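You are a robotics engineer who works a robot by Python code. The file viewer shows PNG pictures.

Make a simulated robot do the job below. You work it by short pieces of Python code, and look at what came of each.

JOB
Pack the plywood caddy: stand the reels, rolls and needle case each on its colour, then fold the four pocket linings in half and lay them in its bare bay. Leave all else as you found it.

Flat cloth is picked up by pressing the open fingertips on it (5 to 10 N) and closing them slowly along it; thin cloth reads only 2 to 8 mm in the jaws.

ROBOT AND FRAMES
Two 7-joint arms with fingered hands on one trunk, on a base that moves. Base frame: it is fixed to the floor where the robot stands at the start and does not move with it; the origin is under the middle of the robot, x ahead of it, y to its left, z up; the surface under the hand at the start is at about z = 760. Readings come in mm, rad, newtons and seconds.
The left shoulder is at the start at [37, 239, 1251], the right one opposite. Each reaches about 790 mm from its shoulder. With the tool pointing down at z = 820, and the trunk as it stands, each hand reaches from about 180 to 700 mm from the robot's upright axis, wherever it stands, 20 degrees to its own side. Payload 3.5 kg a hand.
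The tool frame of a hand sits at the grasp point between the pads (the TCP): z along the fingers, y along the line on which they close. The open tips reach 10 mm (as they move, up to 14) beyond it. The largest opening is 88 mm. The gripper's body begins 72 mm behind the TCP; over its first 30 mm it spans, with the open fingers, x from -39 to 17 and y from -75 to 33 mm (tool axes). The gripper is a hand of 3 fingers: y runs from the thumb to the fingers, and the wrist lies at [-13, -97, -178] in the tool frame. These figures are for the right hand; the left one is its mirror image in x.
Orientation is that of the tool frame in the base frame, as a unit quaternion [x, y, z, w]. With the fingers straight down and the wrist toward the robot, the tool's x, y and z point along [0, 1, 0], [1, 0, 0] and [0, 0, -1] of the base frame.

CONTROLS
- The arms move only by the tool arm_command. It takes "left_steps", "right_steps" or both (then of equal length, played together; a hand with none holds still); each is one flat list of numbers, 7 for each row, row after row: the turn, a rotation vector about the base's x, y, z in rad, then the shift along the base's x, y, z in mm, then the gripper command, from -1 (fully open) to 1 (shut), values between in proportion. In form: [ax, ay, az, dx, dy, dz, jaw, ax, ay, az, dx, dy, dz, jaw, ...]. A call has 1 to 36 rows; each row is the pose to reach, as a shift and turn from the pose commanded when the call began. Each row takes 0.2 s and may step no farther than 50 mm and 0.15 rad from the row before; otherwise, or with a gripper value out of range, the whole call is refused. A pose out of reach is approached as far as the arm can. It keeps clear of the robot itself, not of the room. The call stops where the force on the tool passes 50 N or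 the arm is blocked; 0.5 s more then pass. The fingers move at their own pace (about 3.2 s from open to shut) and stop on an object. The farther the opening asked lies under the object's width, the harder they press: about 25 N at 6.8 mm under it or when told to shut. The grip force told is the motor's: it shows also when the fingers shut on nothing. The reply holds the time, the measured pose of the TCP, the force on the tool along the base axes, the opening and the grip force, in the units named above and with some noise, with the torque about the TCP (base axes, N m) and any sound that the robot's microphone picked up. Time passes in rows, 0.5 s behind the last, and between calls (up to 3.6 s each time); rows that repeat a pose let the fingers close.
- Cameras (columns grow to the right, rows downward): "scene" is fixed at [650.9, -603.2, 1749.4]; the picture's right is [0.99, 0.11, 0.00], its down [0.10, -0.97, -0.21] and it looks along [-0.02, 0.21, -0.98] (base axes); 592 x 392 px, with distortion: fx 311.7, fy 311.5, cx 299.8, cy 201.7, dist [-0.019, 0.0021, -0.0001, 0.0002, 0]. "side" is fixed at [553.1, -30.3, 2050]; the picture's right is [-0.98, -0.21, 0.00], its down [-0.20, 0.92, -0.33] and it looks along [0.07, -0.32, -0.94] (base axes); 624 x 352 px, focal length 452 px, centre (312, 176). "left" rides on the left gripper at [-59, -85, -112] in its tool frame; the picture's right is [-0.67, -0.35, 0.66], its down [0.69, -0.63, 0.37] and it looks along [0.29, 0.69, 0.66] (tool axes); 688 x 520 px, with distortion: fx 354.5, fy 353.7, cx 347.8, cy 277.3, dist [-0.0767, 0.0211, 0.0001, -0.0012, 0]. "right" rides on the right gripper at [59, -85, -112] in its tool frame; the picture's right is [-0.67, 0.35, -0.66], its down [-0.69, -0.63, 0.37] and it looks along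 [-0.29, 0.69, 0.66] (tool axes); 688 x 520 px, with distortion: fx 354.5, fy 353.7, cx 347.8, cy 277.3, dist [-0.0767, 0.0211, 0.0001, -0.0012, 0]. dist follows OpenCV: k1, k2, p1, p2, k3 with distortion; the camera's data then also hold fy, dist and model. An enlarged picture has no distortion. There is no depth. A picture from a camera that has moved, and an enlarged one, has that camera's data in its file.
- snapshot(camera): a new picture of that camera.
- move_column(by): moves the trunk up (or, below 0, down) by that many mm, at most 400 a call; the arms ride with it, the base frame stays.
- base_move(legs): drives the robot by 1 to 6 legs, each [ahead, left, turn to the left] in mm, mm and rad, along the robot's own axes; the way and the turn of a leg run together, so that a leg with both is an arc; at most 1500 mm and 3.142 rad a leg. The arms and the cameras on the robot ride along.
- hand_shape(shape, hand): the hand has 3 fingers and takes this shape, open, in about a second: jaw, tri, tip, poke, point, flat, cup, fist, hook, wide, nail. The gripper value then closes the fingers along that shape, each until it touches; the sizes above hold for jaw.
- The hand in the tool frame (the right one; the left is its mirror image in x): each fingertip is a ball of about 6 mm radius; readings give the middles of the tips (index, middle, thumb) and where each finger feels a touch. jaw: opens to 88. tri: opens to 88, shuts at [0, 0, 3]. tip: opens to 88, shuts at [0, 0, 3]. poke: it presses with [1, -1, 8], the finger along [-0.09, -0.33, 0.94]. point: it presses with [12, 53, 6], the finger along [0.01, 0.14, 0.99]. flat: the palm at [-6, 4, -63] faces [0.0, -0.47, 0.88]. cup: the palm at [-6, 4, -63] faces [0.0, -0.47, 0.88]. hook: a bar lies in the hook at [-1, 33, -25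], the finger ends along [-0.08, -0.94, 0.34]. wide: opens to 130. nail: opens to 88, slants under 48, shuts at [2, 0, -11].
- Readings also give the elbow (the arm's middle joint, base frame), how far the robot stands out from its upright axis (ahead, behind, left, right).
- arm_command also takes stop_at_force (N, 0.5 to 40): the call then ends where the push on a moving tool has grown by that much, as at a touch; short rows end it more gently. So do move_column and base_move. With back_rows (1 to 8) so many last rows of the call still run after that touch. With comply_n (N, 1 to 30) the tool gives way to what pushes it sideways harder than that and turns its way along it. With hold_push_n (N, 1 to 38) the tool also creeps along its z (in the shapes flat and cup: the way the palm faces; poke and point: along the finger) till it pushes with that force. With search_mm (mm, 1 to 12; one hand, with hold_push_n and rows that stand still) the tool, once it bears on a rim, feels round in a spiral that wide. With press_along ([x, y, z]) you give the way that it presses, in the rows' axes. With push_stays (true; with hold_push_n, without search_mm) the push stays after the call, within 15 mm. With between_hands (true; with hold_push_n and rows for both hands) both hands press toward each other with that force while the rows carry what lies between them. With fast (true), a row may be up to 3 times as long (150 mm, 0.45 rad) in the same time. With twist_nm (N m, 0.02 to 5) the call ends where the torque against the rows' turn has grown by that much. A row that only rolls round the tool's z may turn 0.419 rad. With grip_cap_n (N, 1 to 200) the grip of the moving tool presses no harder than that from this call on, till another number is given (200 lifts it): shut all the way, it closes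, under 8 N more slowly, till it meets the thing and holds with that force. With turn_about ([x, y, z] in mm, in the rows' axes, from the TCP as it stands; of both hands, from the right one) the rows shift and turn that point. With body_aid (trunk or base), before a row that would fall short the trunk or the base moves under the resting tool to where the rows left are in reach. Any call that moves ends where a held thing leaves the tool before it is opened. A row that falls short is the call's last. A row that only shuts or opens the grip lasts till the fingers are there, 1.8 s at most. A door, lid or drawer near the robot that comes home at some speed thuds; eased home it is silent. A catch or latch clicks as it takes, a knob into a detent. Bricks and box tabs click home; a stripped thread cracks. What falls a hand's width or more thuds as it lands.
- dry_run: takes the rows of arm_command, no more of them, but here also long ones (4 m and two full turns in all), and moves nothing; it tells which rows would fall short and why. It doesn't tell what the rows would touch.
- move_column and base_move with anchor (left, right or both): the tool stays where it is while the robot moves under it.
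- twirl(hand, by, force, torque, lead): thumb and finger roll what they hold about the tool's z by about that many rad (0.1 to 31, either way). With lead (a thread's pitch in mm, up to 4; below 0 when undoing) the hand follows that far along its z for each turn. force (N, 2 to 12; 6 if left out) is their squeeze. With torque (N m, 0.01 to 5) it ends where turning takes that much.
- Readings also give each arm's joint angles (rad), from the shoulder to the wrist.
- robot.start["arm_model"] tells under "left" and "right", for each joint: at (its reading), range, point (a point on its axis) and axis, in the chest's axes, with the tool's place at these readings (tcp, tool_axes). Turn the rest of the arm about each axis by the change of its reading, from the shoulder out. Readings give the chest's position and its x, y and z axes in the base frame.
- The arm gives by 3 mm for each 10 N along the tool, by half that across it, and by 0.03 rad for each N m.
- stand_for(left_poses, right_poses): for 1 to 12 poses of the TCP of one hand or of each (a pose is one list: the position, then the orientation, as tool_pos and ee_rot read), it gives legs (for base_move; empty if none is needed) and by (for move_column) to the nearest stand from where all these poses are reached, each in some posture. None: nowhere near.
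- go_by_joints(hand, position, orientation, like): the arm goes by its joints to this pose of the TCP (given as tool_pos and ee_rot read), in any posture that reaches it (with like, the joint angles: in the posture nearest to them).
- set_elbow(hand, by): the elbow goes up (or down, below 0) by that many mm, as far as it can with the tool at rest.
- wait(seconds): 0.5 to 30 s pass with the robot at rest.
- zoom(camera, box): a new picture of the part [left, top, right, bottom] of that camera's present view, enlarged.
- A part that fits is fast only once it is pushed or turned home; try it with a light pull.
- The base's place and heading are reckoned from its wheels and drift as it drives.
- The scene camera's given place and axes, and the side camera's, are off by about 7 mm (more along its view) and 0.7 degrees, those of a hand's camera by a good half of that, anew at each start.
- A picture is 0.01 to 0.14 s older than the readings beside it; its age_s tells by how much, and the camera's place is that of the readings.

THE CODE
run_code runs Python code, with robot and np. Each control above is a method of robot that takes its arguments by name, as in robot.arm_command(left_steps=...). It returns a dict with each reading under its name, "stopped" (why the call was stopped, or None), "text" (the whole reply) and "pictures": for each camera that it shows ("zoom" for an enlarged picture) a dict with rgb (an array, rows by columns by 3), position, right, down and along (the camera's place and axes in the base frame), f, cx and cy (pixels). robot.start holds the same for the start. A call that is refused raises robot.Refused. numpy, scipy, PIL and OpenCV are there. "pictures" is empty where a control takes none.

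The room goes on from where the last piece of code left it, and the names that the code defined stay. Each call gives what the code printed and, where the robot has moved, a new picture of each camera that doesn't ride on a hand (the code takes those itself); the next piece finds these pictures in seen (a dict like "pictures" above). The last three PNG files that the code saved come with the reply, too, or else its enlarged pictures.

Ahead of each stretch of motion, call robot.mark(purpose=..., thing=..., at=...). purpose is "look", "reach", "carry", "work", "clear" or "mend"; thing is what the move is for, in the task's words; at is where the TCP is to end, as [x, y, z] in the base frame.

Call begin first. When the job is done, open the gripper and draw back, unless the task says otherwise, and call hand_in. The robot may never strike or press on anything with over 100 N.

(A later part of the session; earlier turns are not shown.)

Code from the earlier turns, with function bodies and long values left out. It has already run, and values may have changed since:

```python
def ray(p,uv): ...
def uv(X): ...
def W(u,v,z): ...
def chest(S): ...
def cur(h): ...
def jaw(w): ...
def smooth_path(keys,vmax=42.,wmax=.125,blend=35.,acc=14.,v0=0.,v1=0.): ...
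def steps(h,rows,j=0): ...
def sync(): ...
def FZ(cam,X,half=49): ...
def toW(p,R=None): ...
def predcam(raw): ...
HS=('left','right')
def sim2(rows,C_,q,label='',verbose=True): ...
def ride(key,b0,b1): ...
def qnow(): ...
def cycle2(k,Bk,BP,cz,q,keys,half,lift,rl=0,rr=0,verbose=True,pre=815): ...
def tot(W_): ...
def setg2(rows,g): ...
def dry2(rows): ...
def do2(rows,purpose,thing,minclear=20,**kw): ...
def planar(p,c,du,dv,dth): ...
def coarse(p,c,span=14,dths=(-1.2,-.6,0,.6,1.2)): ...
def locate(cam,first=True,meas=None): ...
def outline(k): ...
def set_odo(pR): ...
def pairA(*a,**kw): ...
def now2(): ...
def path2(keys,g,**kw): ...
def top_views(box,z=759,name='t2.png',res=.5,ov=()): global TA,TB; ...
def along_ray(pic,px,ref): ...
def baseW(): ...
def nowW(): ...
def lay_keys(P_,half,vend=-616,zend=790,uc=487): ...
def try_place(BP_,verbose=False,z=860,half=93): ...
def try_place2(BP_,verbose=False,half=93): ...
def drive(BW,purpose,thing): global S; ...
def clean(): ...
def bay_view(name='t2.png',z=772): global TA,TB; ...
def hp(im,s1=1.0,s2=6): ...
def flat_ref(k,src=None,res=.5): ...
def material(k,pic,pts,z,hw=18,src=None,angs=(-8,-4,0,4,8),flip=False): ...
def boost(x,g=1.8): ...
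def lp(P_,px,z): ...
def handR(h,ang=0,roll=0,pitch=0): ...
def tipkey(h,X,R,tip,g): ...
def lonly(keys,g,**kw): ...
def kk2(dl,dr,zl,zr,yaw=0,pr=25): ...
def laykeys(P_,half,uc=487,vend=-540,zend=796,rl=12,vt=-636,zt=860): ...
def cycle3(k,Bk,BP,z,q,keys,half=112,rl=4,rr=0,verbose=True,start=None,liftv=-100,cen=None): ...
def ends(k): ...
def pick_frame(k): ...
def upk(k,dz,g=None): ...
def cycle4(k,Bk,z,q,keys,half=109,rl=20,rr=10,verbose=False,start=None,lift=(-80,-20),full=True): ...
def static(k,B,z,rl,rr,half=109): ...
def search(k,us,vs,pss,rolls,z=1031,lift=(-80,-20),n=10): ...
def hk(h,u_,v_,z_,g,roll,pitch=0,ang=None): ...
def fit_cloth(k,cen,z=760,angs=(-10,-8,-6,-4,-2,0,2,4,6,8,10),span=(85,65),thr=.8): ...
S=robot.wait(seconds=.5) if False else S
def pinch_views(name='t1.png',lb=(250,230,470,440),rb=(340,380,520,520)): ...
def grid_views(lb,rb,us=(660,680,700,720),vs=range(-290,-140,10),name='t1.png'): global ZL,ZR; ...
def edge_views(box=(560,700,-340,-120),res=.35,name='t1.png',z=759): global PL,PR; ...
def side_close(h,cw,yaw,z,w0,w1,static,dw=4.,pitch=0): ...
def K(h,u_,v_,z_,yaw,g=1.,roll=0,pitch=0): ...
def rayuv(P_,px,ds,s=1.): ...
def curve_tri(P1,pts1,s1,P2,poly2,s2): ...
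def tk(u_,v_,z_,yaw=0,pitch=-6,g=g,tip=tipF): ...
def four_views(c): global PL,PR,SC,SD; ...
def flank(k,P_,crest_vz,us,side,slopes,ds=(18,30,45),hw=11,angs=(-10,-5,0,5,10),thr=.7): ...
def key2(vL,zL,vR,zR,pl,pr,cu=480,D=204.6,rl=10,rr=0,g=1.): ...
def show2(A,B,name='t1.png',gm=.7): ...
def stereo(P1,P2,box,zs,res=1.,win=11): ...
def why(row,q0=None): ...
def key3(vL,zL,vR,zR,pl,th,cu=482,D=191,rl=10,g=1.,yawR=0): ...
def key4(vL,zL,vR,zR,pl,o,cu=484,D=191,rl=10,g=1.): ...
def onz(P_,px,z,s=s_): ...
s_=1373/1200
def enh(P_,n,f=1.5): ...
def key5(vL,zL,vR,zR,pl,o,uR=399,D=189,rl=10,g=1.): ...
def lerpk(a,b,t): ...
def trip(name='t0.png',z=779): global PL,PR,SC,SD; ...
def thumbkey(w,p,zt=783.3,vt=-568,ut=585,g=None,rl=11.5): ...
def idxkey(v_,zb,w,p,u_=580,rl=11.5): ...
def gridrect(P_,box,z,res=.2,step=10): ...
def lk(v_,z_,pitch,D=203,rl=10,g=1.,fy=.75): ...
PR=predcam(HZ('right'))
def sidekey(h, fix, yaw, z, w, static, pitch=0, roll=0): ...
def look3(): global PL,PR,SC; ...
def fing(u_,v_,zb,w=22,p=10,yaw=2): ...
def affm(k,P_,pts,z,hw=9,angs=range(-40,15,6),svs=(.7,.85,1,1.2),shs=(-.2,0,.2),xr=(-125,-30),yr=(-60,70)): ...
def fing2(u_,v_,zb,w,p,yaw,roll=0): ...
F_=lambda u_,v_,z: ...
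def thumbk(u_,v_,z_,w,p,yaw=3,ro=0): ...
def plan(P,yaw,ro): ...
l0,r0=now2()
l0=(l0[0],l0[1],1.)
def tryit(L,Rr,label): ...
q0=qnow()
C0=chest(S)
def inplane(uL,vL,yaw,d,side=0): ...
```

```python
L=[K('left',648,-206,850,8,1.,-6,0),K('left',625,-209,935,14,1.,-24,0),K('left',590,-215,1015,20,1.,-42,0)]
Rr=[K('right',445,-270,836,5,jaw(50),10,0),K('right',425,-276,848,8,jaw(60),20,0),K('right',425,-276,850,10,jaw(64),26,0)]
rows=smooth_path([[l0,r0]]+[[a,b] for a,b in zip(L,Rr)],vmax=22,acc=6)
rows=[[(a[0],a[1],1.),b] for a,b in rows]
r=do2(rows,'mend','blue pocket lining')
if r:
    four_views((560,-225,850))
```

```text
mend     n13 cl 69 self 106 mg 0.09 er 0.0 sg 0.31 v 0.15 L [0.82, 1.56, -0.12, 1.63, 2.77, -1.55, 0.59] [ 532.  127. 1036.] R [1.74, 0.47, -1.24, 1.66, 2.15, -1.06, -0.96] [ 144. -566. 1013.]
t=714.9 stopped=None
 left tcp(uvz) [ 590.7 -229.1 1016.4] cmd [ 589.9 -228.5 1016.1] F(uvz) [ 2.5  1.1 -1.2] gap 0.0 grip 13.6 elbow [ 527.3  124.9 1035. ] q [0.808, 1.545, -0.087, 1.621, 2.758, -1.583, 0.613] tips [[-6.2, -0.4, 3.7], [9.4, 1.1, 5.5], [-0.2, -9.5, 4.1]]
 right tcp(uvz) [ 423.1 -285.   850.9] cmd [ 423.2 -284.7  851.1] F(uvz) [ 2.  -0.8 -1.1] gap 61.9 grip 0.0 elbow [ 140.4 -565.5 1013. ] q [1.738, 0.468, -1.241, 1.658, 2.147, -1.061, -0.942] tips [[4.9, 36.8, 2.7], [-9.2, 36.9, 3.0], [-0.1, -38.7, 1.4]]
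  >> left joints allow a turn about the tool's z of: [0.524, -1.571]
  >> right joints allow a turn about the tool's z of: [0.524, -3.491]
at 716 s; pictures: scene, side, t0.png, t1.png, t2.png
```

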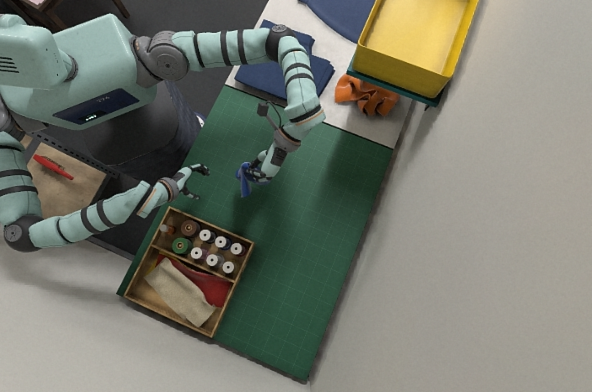

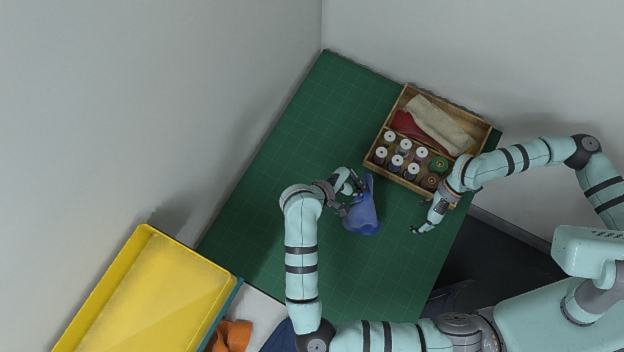

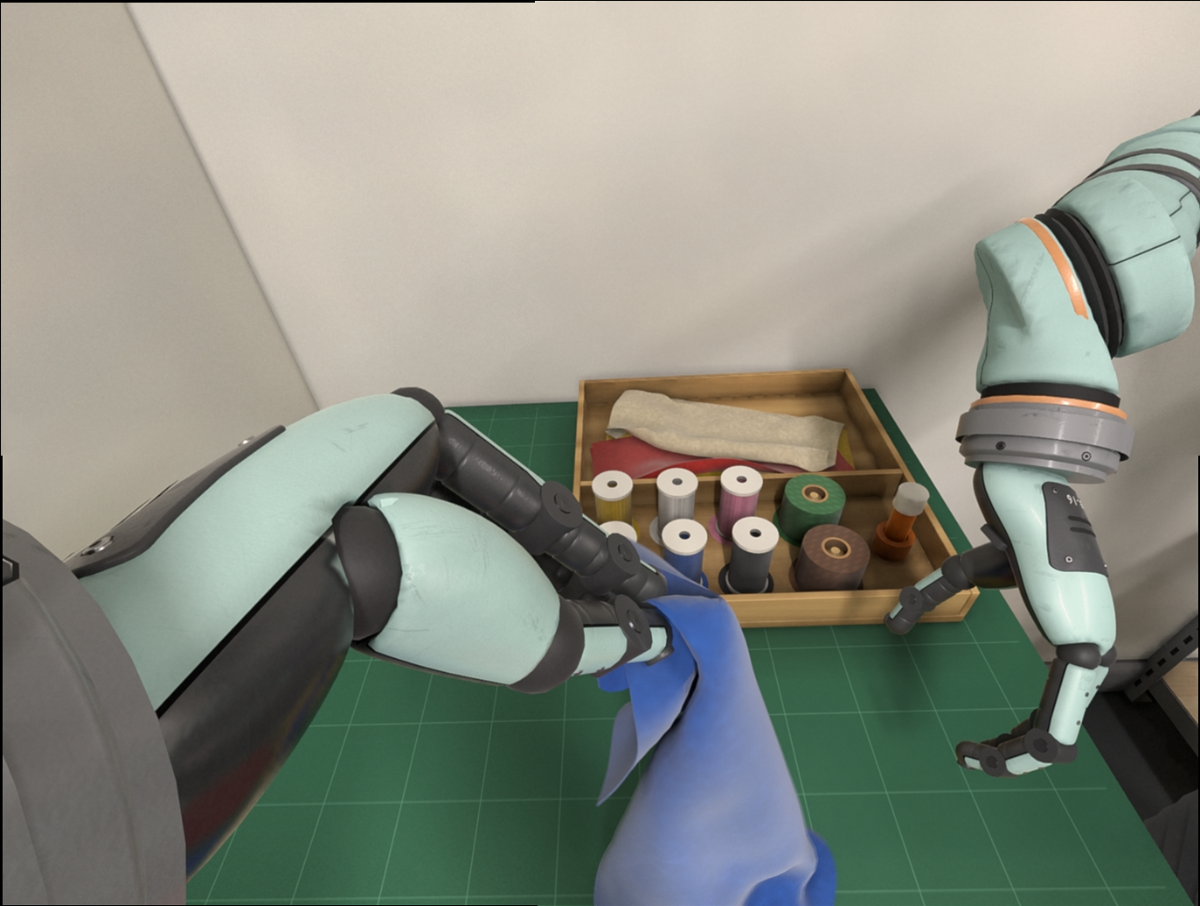

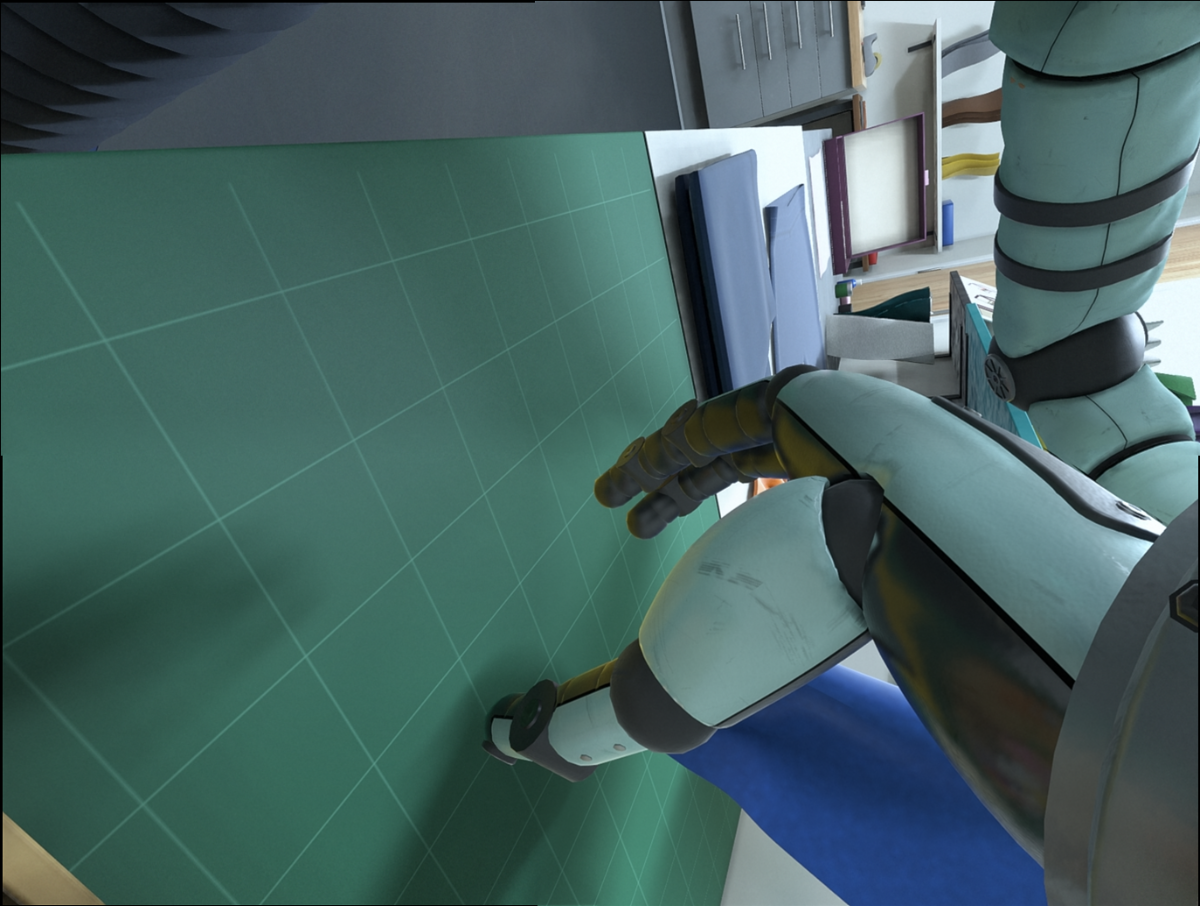

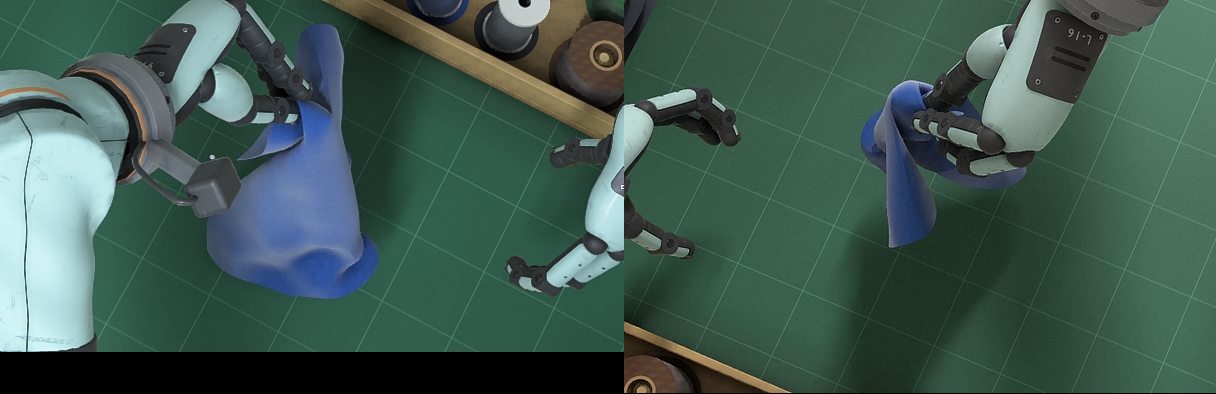

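```python
SDn=FZ('side',W(575,-220,820),42);SCn=FZ('scene',W(575,-220,820),40)
enh(SDn,'t0.png');enh(SCn,'t1.png')
ZL=predcam(robot.zoom(camera='left',box=[300,320,520,520])['pictures']['zoom']);enh(ZL,'t2.png')
for h in HS:
    p,R=toW(*cur(h));print(h,uv(p),'z',uv(R[:,2]).round(2),'y',uv(R[:,1]).round(2),'x',uv(R[:,0]).round(2))
print(uv(np.array(ZL['position'])),uv(np.array(PR['position'])))
```

```text
left [ 590.8 -215.6 1015.3] z [-0.6 -0.2 -0.7] y [ 0.3 -0.9 -0. ] x [ 0.7  0.3 -0.7]
right [ 424.8 -276.3  849.8] z [ 0.4  0.1 -0.9] y [-0.2  1.   0. ] x [-0.9 -0.1 -0.4]
[ 589.6 -125.4 1138.3] [ 338.7 -377.1  923.8]
at 716 s; pictures: t0.png, t1.png, t2.png
```

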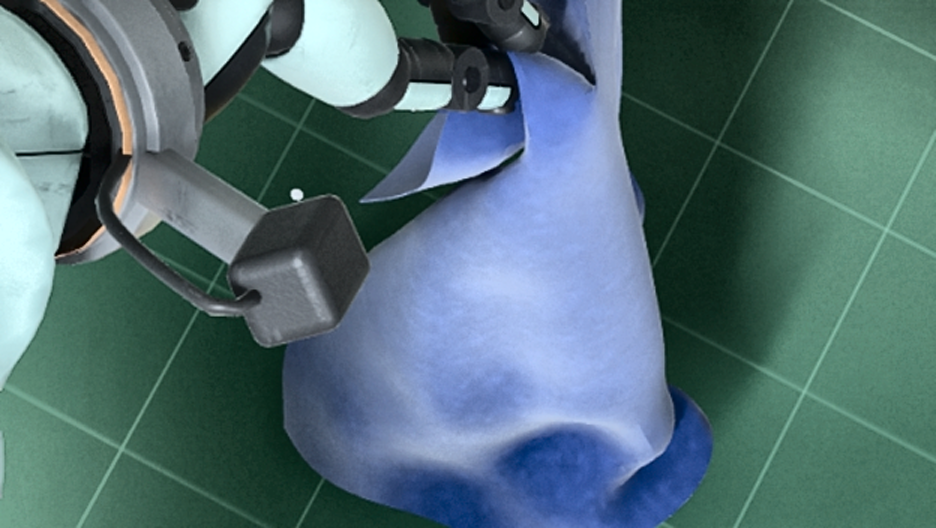

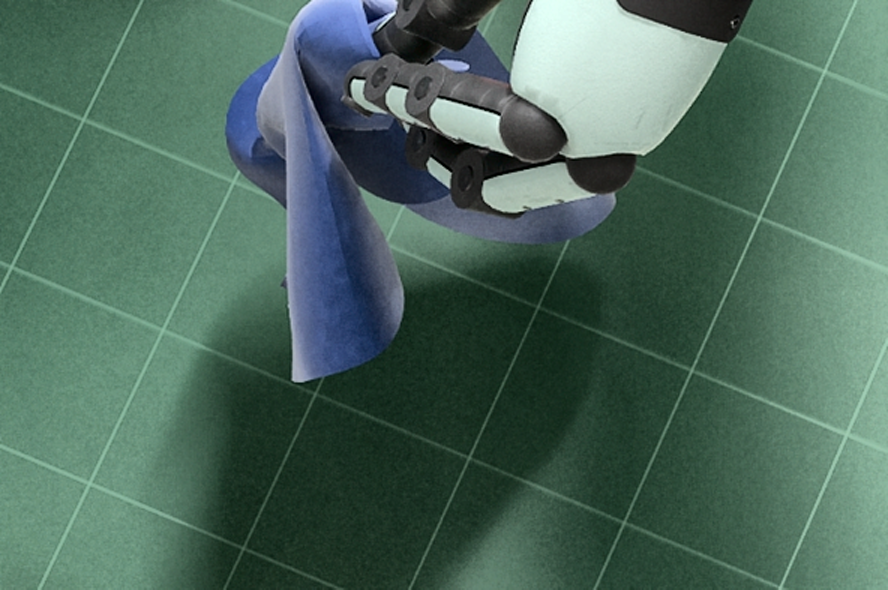

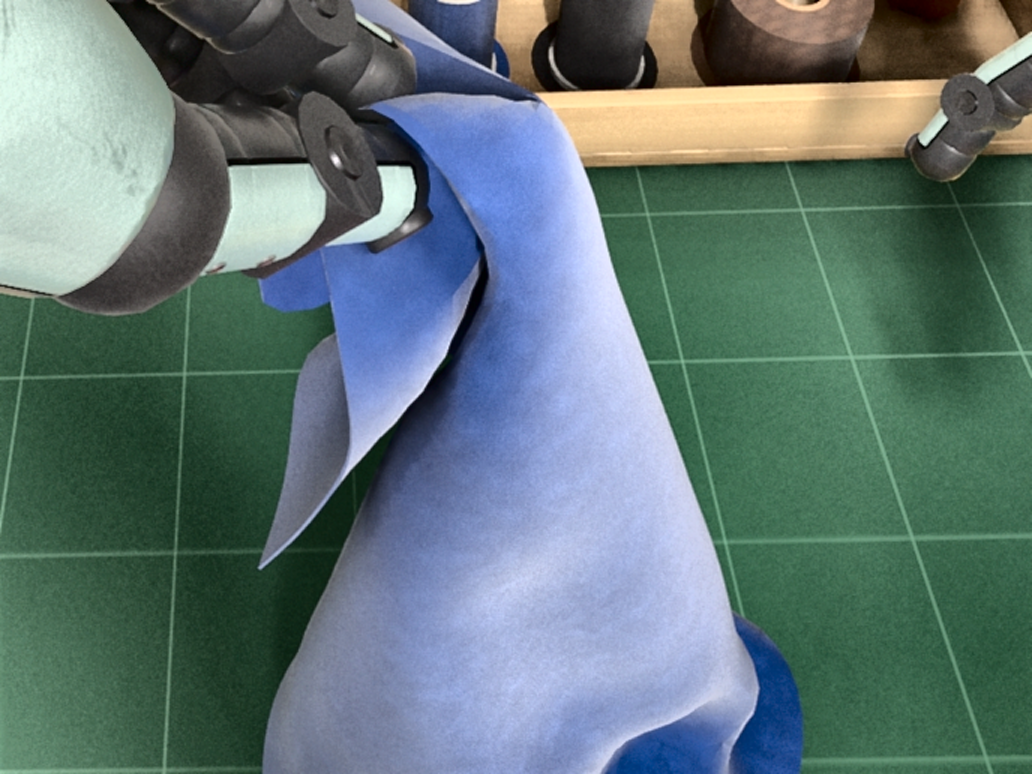

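```python
sync();l0,r0=now2();l0=(l0[0],l0[1],1.)
q0=qnow();C0=chest(S)
for ro in (45,60):
  for yaw in (0,12):
    for uL,vL in ((590,-225),(630,-225)):
        L=[K('left',(590+uL)/2,-220,1022,(20+yaw)/2,1.,(ro-42)/2,0),K('left',uL,vL,1025,yaw,1.,ro,0)]
        rows=smooth_path([[l0,r0]]+[[a,r0] for a in L],vmax=36)
        q,w=sim2(rows,C0,q0,'',False)
        d=robot.dry_run(left_steps=steps('left',rows[:36],0))
        print(ro,yaw,uL,vL,len(rows),np.round(w,2),np.round(q['left'],2),d['text'].split('\n')[0][:140])
```

```text
45 0 590 -225 15 [ 68.8 137.3   0.1   0.    0.3   0.1] [ 0.9  1.6 -0.1  2.3  1.7 -1.6  0.4] every row is in reach
45 0 630 -225 15 [ 68.8 166.5   0.1   0.    0.3   0.1] [ 0.9  1.5 -0.   2.2  1.6 -1.6  0.3] every row is in reach
45 12 590 -225 15 [ 68.8 131.3   0.1   0.    0.2   0.1] [ 1.2  1.6 -0.4  2.4  1.7 -1.9  0.8] every row is in reach
45 12 630 -225 15 [ 68.8 151.2   0.1   0.    0.3   0.1] [ 1.1  1.6 -0.3  2.2  1.6 -1.8  0.6] every row is in reach
60 0 590 -225 17 [ 68.8 124.2   0.    0.    0.2   0.1] [ 0.9  1.6 -0.1  2.5  1.4 -1.6  0.5] every row is in reach
60 0 630 -225 17 [ 68.8 152.1   0.1   0.    0.3   0.1] [ 0.8  1.5 -0.   2.4  1.3 -1.6  0.3] every row is in reach
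60 12 590 -225 17 [ 68.8 112.5   0.    0.    0.2   0.1] [ 1.3  1.5 -0.5  2.5  1.5 -2.   0.8] every row is in reach
60 12 630 -225 17 [ 68.8 125.1   0.1   0.    0.3   0.1] [ 1.1  1.5 -0.4  2.4  1.3 -1.9  0.7] every row is in reach
at 716 s; pictures: scene, side
```

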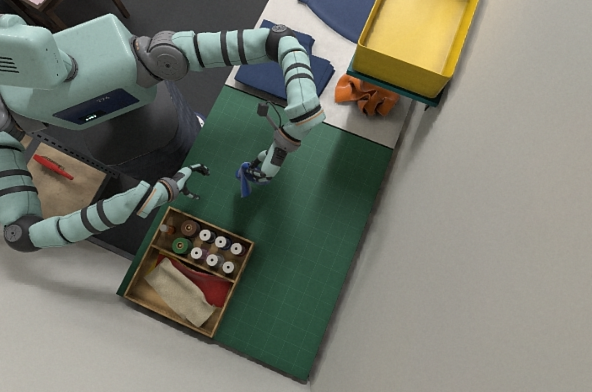

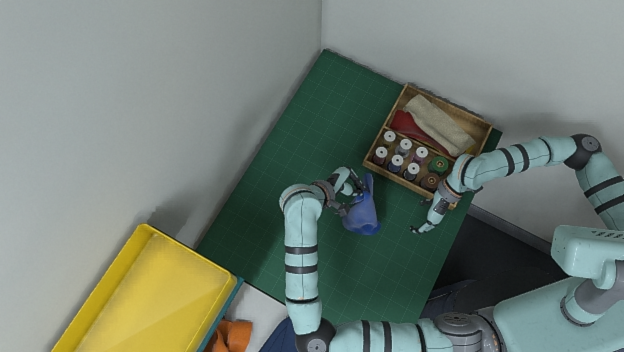

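```python
L=[K('left',605,-222,1024,12,1.,5,0),K('left',625,-232,1024,4,1.,55,0)]
Rr=[K('right',445,-262,852,7,jaw(70),33,0),K('right',470,-246,850,4,jaw(76),42,0)]
rows=smooth_path([[l0,r0]]+[[a,b] for a,b in zip(L,Rr)],vmax=40,wmax=.14,acc=12)
rows=[[(a[0],a[1],1.),b] for a,b in rows]
r=do2(rows,'mend','blue pocket lining')
if r:
    four_views((590,-230,850))
```

```text
mend     n16 cl 69 self 119 mg 0.13 er 0.0 sg 0.29 v 0.13 L [0.98, 1.53, -0.19, 2.32, 1.41, -1.66, 0.44] [ 540.  109. 1042.] R [1.68, 0.4, -1.26, 1.7, 1.66, -0.76, -0.85] [ 153. -553.  991.]
t=719.6 stopped=None
 left tcp(uvz) [ 623.8 -246.2 1024.8] cmd [ 624.4 -246.5 1025.1] F(uvz) [-0.4 -0.4 -0.2] gap 0.0 grip 13.8 elbow [ 533.5  111.  1046. ] q [0.969, 1.548, -0.178, 2.323, 1.421, -1.658, 0.44] tips [[-6.2, -0.4, 3.7], [9.4, 1.1, 5.5], [0.5, -10.0, 4.1]]
 right tcp(uvz) [ 469.3 -255.5  851.3] cmd [ 469.1 -256.   851.1] F(uvz) [ 1.1 -2.5 -1.2] gap 73.8 grip 0.1 elbow [ 150.7 -550.9  991. ] q [1.691, 0.391, -1.251, 1.689, 1.67, -0.778, -0.841] tips [[5.9, 43.0, 2.9], [-10.1, 43.7, 2.2], [0.3, -44.9, 1.5]]
  >> left joints allow a turn about the tool's z of: [4.712, -1.92]
  >> right joints allow a turn about the tool's z of: [1.571, -1.571]
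at 723 s; pictures: scene, side, t0.png, t1.png, t2.png
```

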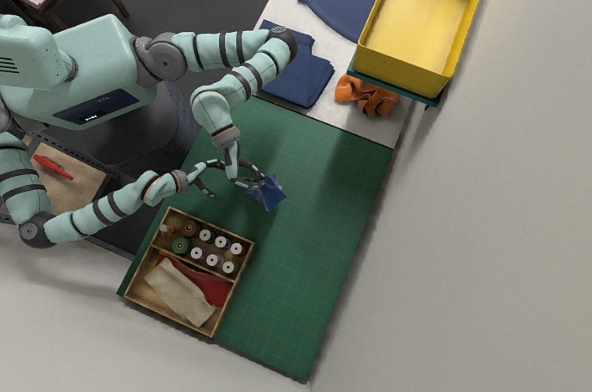

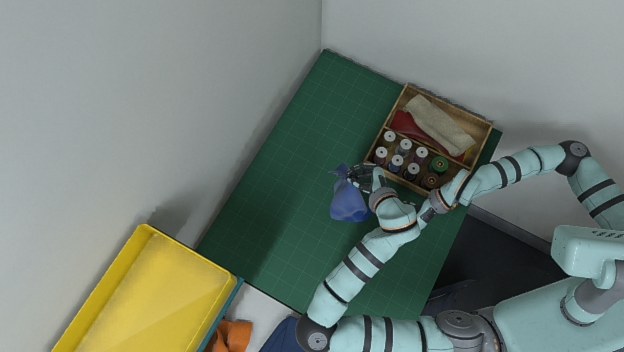

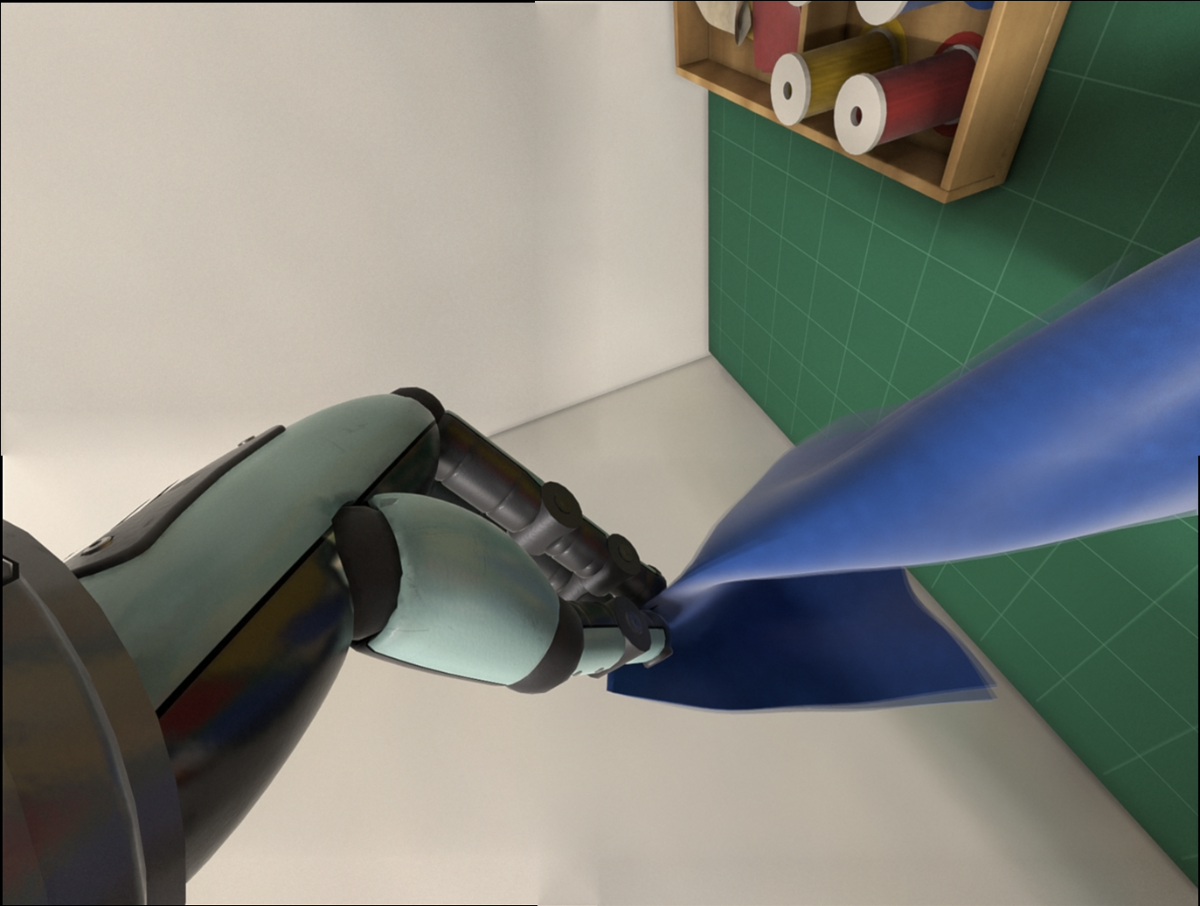

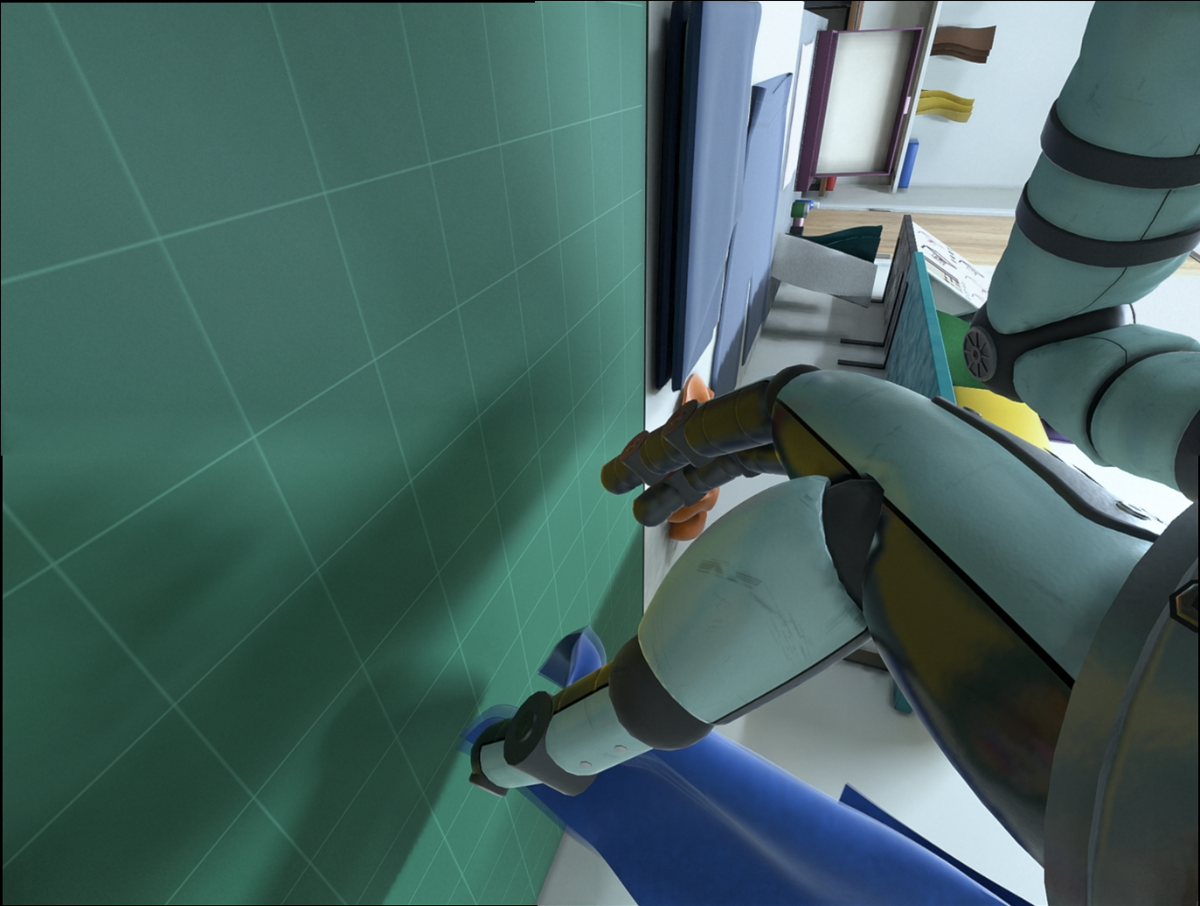

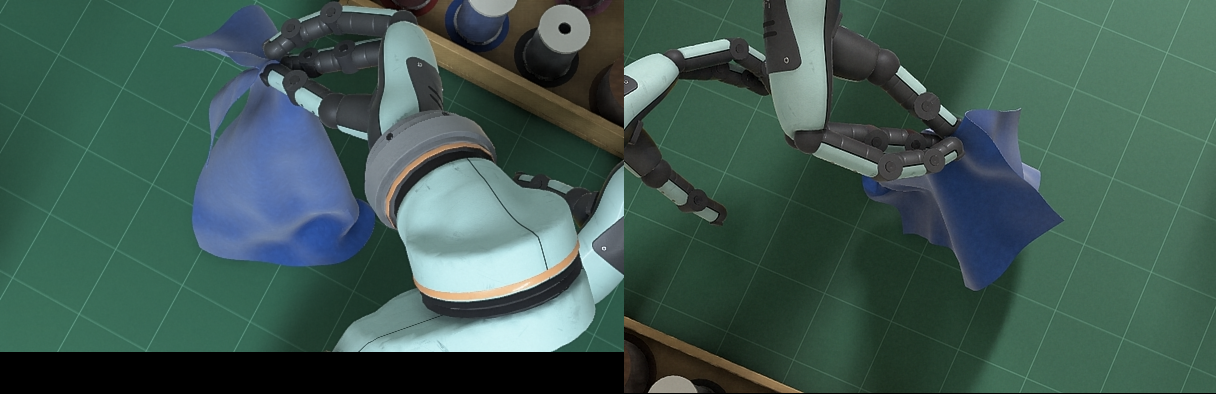

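```python
SDn=FZ('side',W(600,-225,830),45);SCn=FZ('scene',W(600,-235,830),45)
enh(SDn,'t0.png');enh(SCn,'t1.png')
ZR=predcam(robot.zoom(camera='right',box=[240,320,520,520])['pictures']['zoom']);enh(ZR,'t2.png')
print(uv(np.array(ZR['position'])))
```

```text
[ 358.  -338.9  893.7]
at 728 s; pictures: t0.png, t1.png, t2.png
```

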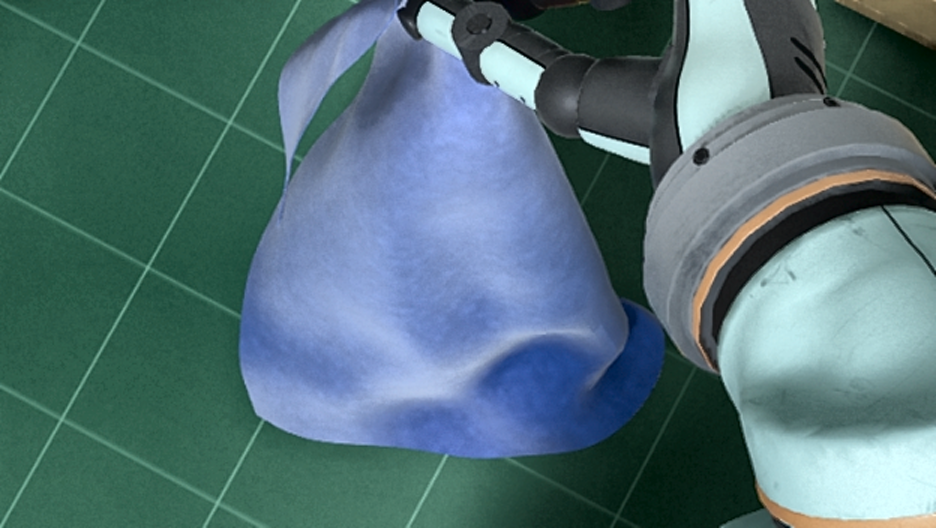

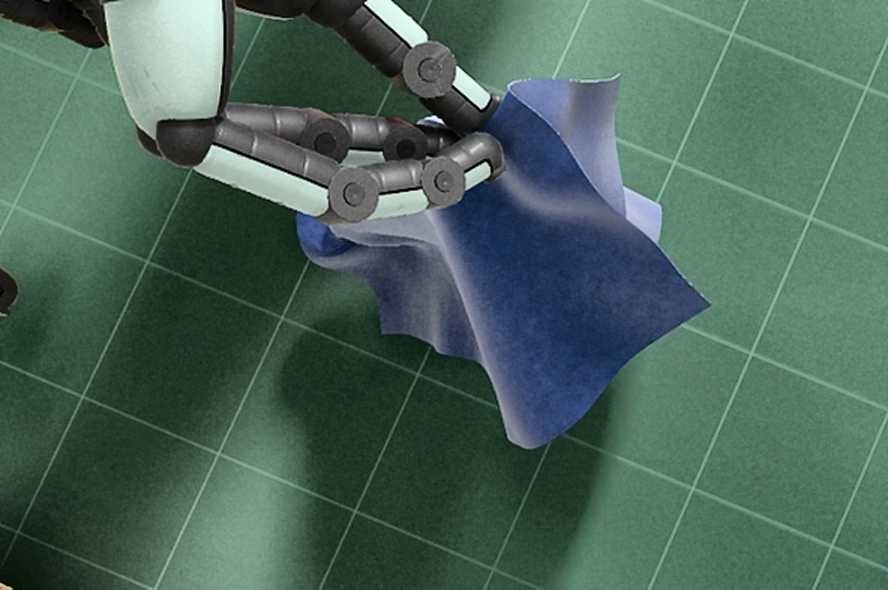

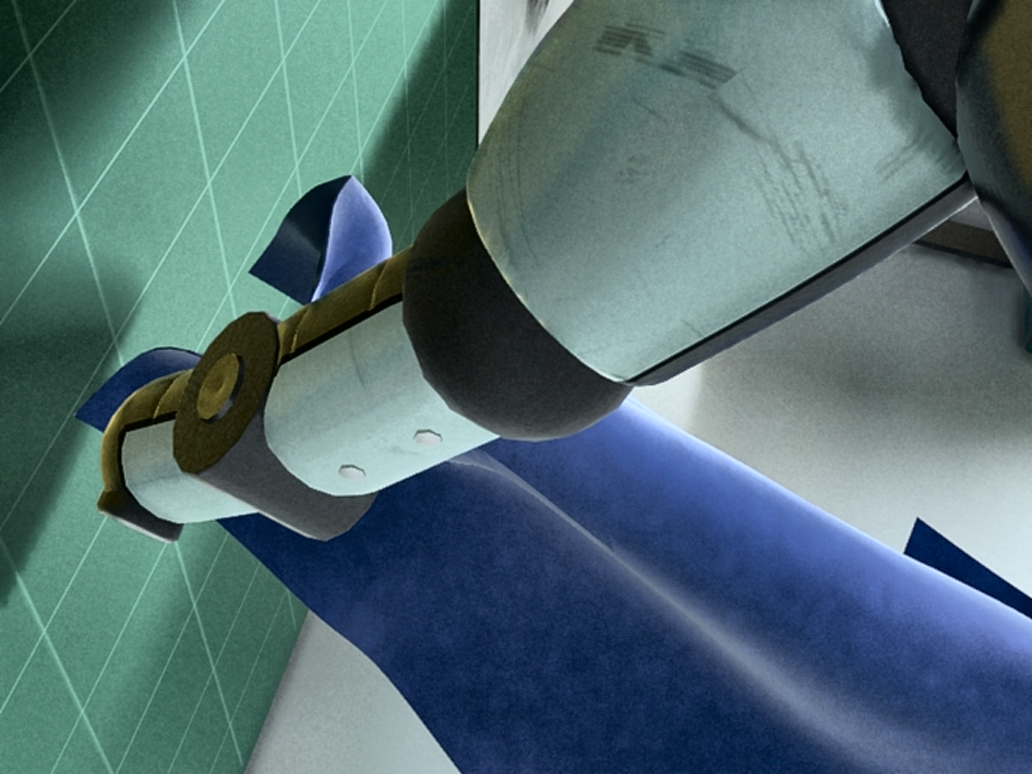

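```python
def tri(obs):
    A=np.zeros((3,3));b=np.zeros(3);rs=[]
    for P_,px in obs:
        d=ray(P_,[px[0]/1.5,px[1]/1.5])[0];d=d/np.linalg.norm(d);o=np.array(P_['position']);M=np.eye(3)-np.outer(d,d);A+=M;b+=M@o;rs.append((o,d))
    X=np.linalg.solve(A,b);return uv(X).round(0),[round(float(np.linalg.norm(np.cross(X-o,d))),1) for o,d in rs]
print(SDn['rgb'].shape,SCn['rgb'].shape,ZR['rgb'].shape,s_)
print('-v corner',tri([(SCn,(382,333)),(ZR,(77,415))]))
print('+v corner',tri([(SDn,(257,413)),(ZR,(250,271))]))
print('+v corner',tri([(SDn,(257,413)),(SCn,(660,205))]))
print('apex',tri([(SDn,(665,350)),(SCn,(298,230))]),tri([(SDn,(640,415)),(ZR,(350,177))]),tri([(SCn,(298,230)),(ZR,(350,177))]))
for z in (790,810,830):
    print(z,[onz(SDn,p_,z,1/1.5).tolist() for p_ in ((257,413),(380,447),(520,457),(600,440),(645,405),(665,350),(630,298),(625,335))])
    print(z,[onz(SCn,p_,z,1/1.5).tolist() for p_ in ((382,333),(378,290),(345,265),(305,250),(298,220))])
```

```text
(352, 624, 3) (393, 592, 3) (516, 688, 3) 1.1441666666666668
-v corner (array([ 576., -247.,  788.]), [0.2, 0.2])
+v corner (array([ 636., -173.,  781.]), [0.1, 0.1])
+v corner (array([ 639., -172.,  780.]), [2.7, 2.7])
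apex (array([ 545., -232.,  822.]), [0.3, 0.3]) (array([ 541., -208.,  829.]), [2.5, 2.5]) (array([ 540., -222.,  827.]), [12.6, 12.6])
790 [[636.0, -171.0, 790.0], [602.0, -179.0, 790.0], [567.0, -195.0, 790.0], [550.0, -210.0, 790.0], [543.0, -224.0, 790.0], [545.0, -241.0, 790.0], [560.0, -250.0, 790.0], [557.0, -240.0, 790.0]]
790 [[577.0, -247.0, 790.0], [570.0, -235.0, 790.0], [556.0, -231.0, 790.0], [542.0, -232.0, 790.0], [536.0, -223.0, 790.0]]
810 [[634.0, -166.0, 810.0], [601.0, -174.0, 810.0], [566.0, -190.0, 810.0], [549.0, -204.0, 810.0], [543.0, -219.0, 810.0], [545.0, -235.0, 810.0], [560.0, -244.0, 810.0], [557.0, -234.0, 810.0]]
810 [[581.0, -250.0, 810.0], [574.0, -238.0, 810.0], [561.0, -234.0, 810.0], [547.0, -235.0, 810.0], [541.0, -227.0, 810.0]]
830 [[633.0, -161.0, 830.0], [599.0, -169.0, 830.0], [566.0, -185.0, 830.0], [549.0, -199.0, 830.0], [543.0, -213.0, 830.0], [545.0, -229.0, 830.0], [560.0, -238.0, 830.0], [556.0, -228.0, 830.0]]
830 [[586.0, -253.0, 830.0], [579.0, -241.0, 830.0], [566.0, -238.0, 830.0], [552.0, -238.0, 830.0], [546.0, -230.0, 830.0]]
at 728 s; pictures: none, as the robot has not moved
```

```python
sync();l0,r0=now2();l0=(l0[0],l0[1],1.);q0=qnow();C0=chest(S)
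print([ (h,uv(toW(*cur(h))[0])) for h in HS])
def key6(A,B,oL,oR,gR=1.):  # o=(yaw,roll,pitch)
    return [K('left',*A,oL[0],1.,oL[1],oL[2]),K('right',*B,oR[0],gR,oR[1],oR[2])]
for rr in (70,85):
  for dz in (70,100):
    ks=[key6((625,-232,1024+dz),(510,-240,798+dz),(4,55,0),(0,rr,0),jaw(36)),key6((625,-232,1024+dz),(578,-243,798+dz),(4,55,0),(0,rr,0),jaw(36))]
    rows=smooth_path([[l0,r0]]+ks,vmax=30);q,w=sim2(rows,C0,q0,'g %d %d'%(rr,dz));print(dry2(rows))
# after the grasp
def AB(A,el,D=225,az=0): return (A[0]-D*np.cos(np.radians(el))*np.cos(np.radians(az)),A[1]-D*np.cos(np.radians(el))*np.sin(np.radians(az)),A[2]+D*np.sin(np.radians(el)))
g=key6((625,-232,1094),(578,-243,872),(4,55,0),(0,80,0))
rows=smooth_path([[l0,r0],g],vmax=30);qg,w=sim2(rows,C0,q0,'g')
seq=[g]
for A,el,oL,oR in (((625,-250,1070),-45,(2,42,0),(0,62,0)),((615,-290,1010),-12,(0,24,0),(0,40,4)),((600,-370,960),15,(0,12,3),(0,22,10)),((590,-450,948),21,(0,10,6),(-4,15,18)),((590,-530,944),21,(0,10,12),(-8,15,28)),((590,-597,930),21,(0,10,21),(-12,15,38)),((590,-630,898),21,(0,10,28),(-15,15,44))):
    seq.append(key6(A,AB(A,el),oL,oR))
q=qg
for a,b in zip(seq,seq[1:]):
    q,w=sim2(smooth_path([a,b],vmax=30),C0,q,'c')
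lay=[key6((590,-628,886),(380,-630,968),(0,10,28),(-15,15,44)),key6((590,-592,838),(380,-585,920),(0,10,17),(-15,15,36)),key6((590,-546,802),(380,-545,878),(0,10,3),(-15,15,30)),key6((590,-546,802),(380,-600,850),(0,10,3),(-15,20,42)),key6((590,-546,802),(380,-625,800),(0,10,3),(-15,20,48))]
for a,b in zip([seq[-1]]+lay,lay):
    q,w=sim2(smooth_path([a,b],vmax=30),C0,q,'l')
```

```text
[('left', array([ 624.4, -231.8, 1023.7])), ('right', array([ 470.3, -245.4,  850.2]))]
g 70 70  n 8 cl 34 self 122 mg 0.20 er 0.0 sg 0.33 v 0.21 L [1.26, 1.54, -0.25, 2.21, 1.64, -1.81, 0.41] [ 545.   89. 1070.] R [1.65, 0.23, -1.31, 1.4, 1.12, -0.26, -0.99] [ 178. -513.  965.]
True
g 70 100 n 8 cl 54 self 122 mg 0.20 er 0.0 sg 0.33 v 0.20 L [1.39, 1.52, -0.29, 2.14, 1.72, -1.89, 0.4] [ 548.   77. 1081.] R [1.7, 0.25, -1.27, 1.43, 1.17, -0.32, -0.98] [ 179. -517.  981.]
True
g 85 70  n10 cl 7 self 122 mg 0.20 er 0.0 sg 0.33 v 0.21 L [1.26, 1.53, -0.25, 2.21, 1.64, -1.81, 0.41] [ 545.   89. 1070.] R [1.44, 0.19, -1.2, 1.41, 0.66, -0.12, -1.01] [ 158. -504.  904.]
True
g 85 100 n10 cl 29 self 122 mg 0.20 er 0.0 sg 0.33 v 0.20 L [1.39, 1.52, -0.29, 2.14, 1.72, -1.89, 0.4] [ 548.   77. 1081.] R [1.49, 0.21, -1.17, 1.45, 0.7, -0.18, -0.97] [ 162. -511.  920.]
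True
g        n 8 cl 19 self 120 mg 0.20 er 0.0 sg 0.33 v 0.13 L [1.26, 1.53, -0.25, 2.21, 1.64, -1.81, 0.41] [ 545.   89. 1070.] R [1.46, 0.19, -1.16, 1.42, 0.97, -0.24, -1.19] [ 161. -505.  911.]
c        n 6 cl 25 self 148 mg 0.32 er 0.0 sg 0.34 v 0.16 L [1.29, 1.47, -0.28, 2.08, 1.78, -1.79, 0.4] [ 552.   73. 1061.] R [1.45, 0.39, -1.01, 1.94, 1.15, -0.87, -0.68] [ 125. -556.  925.]
c        n 5 cl 40 self 129 mg 0.44 er 0.0 sg 0.41 v 0.20 L [1.27, 1.33, -0.36, 1.94, 1.88, -1.74, 0.42] [ 561.   41. 1031.] R [1.75, 0.63, -0.97, 2.02, 1.81, -1.16, -0.47] [ 110. -595. 1037.]
c        n 5 cl 36 self 114 mg 0.42 er 0.0 sg 0.56 v 0.19 L [1.32, 1.08, -0.46, 1.76, 1.79, -1.67, 0.45] [564. -26. 992.] R [1.98, 0.74, -1.01, 1.71, 2.44, -1.55, -0.55] [  95. -595. 1114.]
c        n 5 cl 39 self 107 mg 0.27 er 0.0 sg 0.81 v 0.08 L [1.41, 0.86, -0.53, 1.56, 1.63, -1.6, 0.42] [551. -95. 979.] R [2.06, 0.79, -1.11, 1.54, 2.59, -1.79, -0.54] [  82. -595. 1139.]
c        n 5 cl 35 self 107 mg 0.28 er 0.0 sg 1.03 v 0.08 L [1.49, 0.66, -0.55, 1.3, 1.44, -1.41, 0.28] [ 527. -155.  975.] R [2.08, 0.84, -1.18, 1.45, 2.52, -1.91, -0.59] [  69. -600. 1143.]
c        n 4 cl 32 self 107 mg 0.36 er 0.0 sg 1.02 v 0.11 L [1.51, 0.5, -0.53, 1.08, 1.28, -1.11, 0.09] [ 500. -193.  965.] R [2.06, 0.85, -1.24, 1.37, 2.39, -1.96, -0.63] [  68. -603. 1139.]
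c        n 4 cl 28 self 110 mg 0.50 er 0.0 sg 1.02 v 0.09 L [1.47, 0.41, -0.52, 0.95, 1.2, -0.85, -0.09] [ 482. -207.  945.] R [2.01, 0.85, -1.27, 1.37, 2.24, -1.94, -0.64] [  69. -607. 1123.]
l        n 2 cl 26 self 114 mg 0.63 er 0.0 sg 1.02 v 0.01 L [1.45, 0.41, -0.52, 0.96, 1.19, -0.83, -0.1] [ 482. -203.  938.] R [1.99, 0.85, -1.27, 1.38, 2.22, -1.92, -0.64] [  69. -609. 1117.]
l        n 4 cl 18 self 101 mg 0.65 er 0.0 sg 1.02 v 0.07 L [1.4, 0.45, -0.57, 1.03, 1.21, -1.01, 0.0] [ 489. -188.  927.] R [1.89, 0.85, -1.24, 1.51, 2.18, -1.77, -0.58] [  64. -617. 1090.]
l        n 4 cl 14 self 89 mg 0.69 er 0.0 sg 1.02 v 0.09 L [1.39, 0.5, -0.63, 1.07, 1.29, -1.28, 0.11] [ 497. -178.  927.] R [1.79, 0.83, -1.22, 1.61, 2.11, -1.64, -0.54] [  64. -621. 1063.]
l        n 4 cl 10 self 91 mg 0.77 er 0.0 sg 1.03 v 0.08 L [1.39, 0.5, -0.63, 1.07, 1.29, -1.28, 0.11] [ 497. -178.  927.] R [1.74, 0.84, -1.27, 1.61, 1.88, -1.63, -0.63] [  56. -625. 1048.]
l        n 4 cl 10 self 113 mg 0.77 er 0.0 sg 1.03 v 0.06 L [1.39, 0.5, -0.63, 1.07, 1.29, -1.28, 0.11] [ 497. -178.  927.] R [1.66, 0.8, -1.32, 1.56, 1.7, -1.59, -0.67] [  61. -623. 1020.]
at 732 s; pictures: scene, side
```

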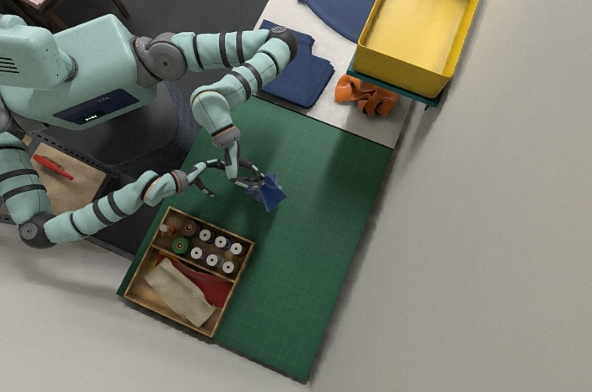

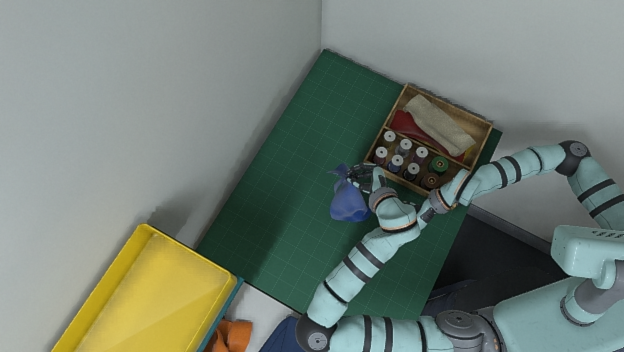

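```python
ks=[key6((625,-232,1126),(512,-241,897),(4,55,0),(0,80,0),jaw(36))]
rows=smooth_path([[l0,r0]]+ks,vmax=26,acc=7);rows=[[(a[0],a[1],1.),b] for a,b in rows]
r=do2(rows,'reach','blue pocket lining')
def hang_views(c,box=(200,260,480,500)):
    global SDn,SCn,ZR
    SDn=FZ('side',W(*c),45);SCn=FZ('scene',W(*c),45);enh(SDn,'t0.png');enh(SCn,'t1.png')
    ZR=predcam(robot.zoom(camera='right',box=list(box))['pictures']['zoom']);enh(ZR,'t2.png')
    for h in HS:
        p,R=toW(*cur(h));print(h,uv(p),[uv(p+R@np.array(t)).round(1).tolist() for t in S[h+'_fingertips']])
if r: hang_views((580,-230,910))
```

```text
reach    n 9 cl 44 self 121 mg 0.20 er 0.0 sg 0.33 v 0.18 L [1.4, 1.51, -0.29, 2.14, 1.72, -1.89, 0.39] [ 548.   76. 1082.] R [1.35, 0.31, -1.09, 1.78, 0.72, -0.48, -0.85] [ 125. -533.  889.]
t=738.3 stopped=None
 left tcp(uvz) [ 624.4 -246.7 1126.9] cmd [ 624.4 -246.5 1127.1] F(uvz) [ 0.4  0.2 -0.5] gap 0.0 grip 14.0 elbow [ 540.7   79.8 1087. ] q [1.398, 1.538, -0.293, 2.138, 1.73, -1.871, 0.389] tips [[-6.2, -0.4, 3.7], [9.4, 1.1, 5.5], [0.5, -10.0, 4.1]]
 right tcp(uvz) [ 510.9 -252.3  897.8] cmd [ 511.2 -252.2  898.1] F(uvz) [ 0.5 -3.9 -1.3] gap 35.0 grip 0.1 elbow [ 121.3 -529.4  886. ] q [1.339, 0.291, -1.073, 1.782, 0.728, -0.503, -0.873] tips [[4.9, 22.5, 3.6], [-9.7, 23.0, 2.9], [-0.5, -25.1, 3.9]]
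  >> left joints allow a turn about the tool's z of: [4.538, -1.222]
  >> right joints allow a turn about the tool's z of: [1.222, -1.571]
left [ 625.  -232.2 1125.8] [[624.4, -231.9, 1118.6], [635.0, -232.6, 1130.3], [627.9, -222.0, 1123.8]]
right [ 511.7 -241.   896.7] [[514.4, -218.6, 891.2], [516.2, -218.0, 905.7], [515.6, -266.1, 896.6]]
at 740 s; pictures: scene, side, t0.png, t1.png, t2.png
```

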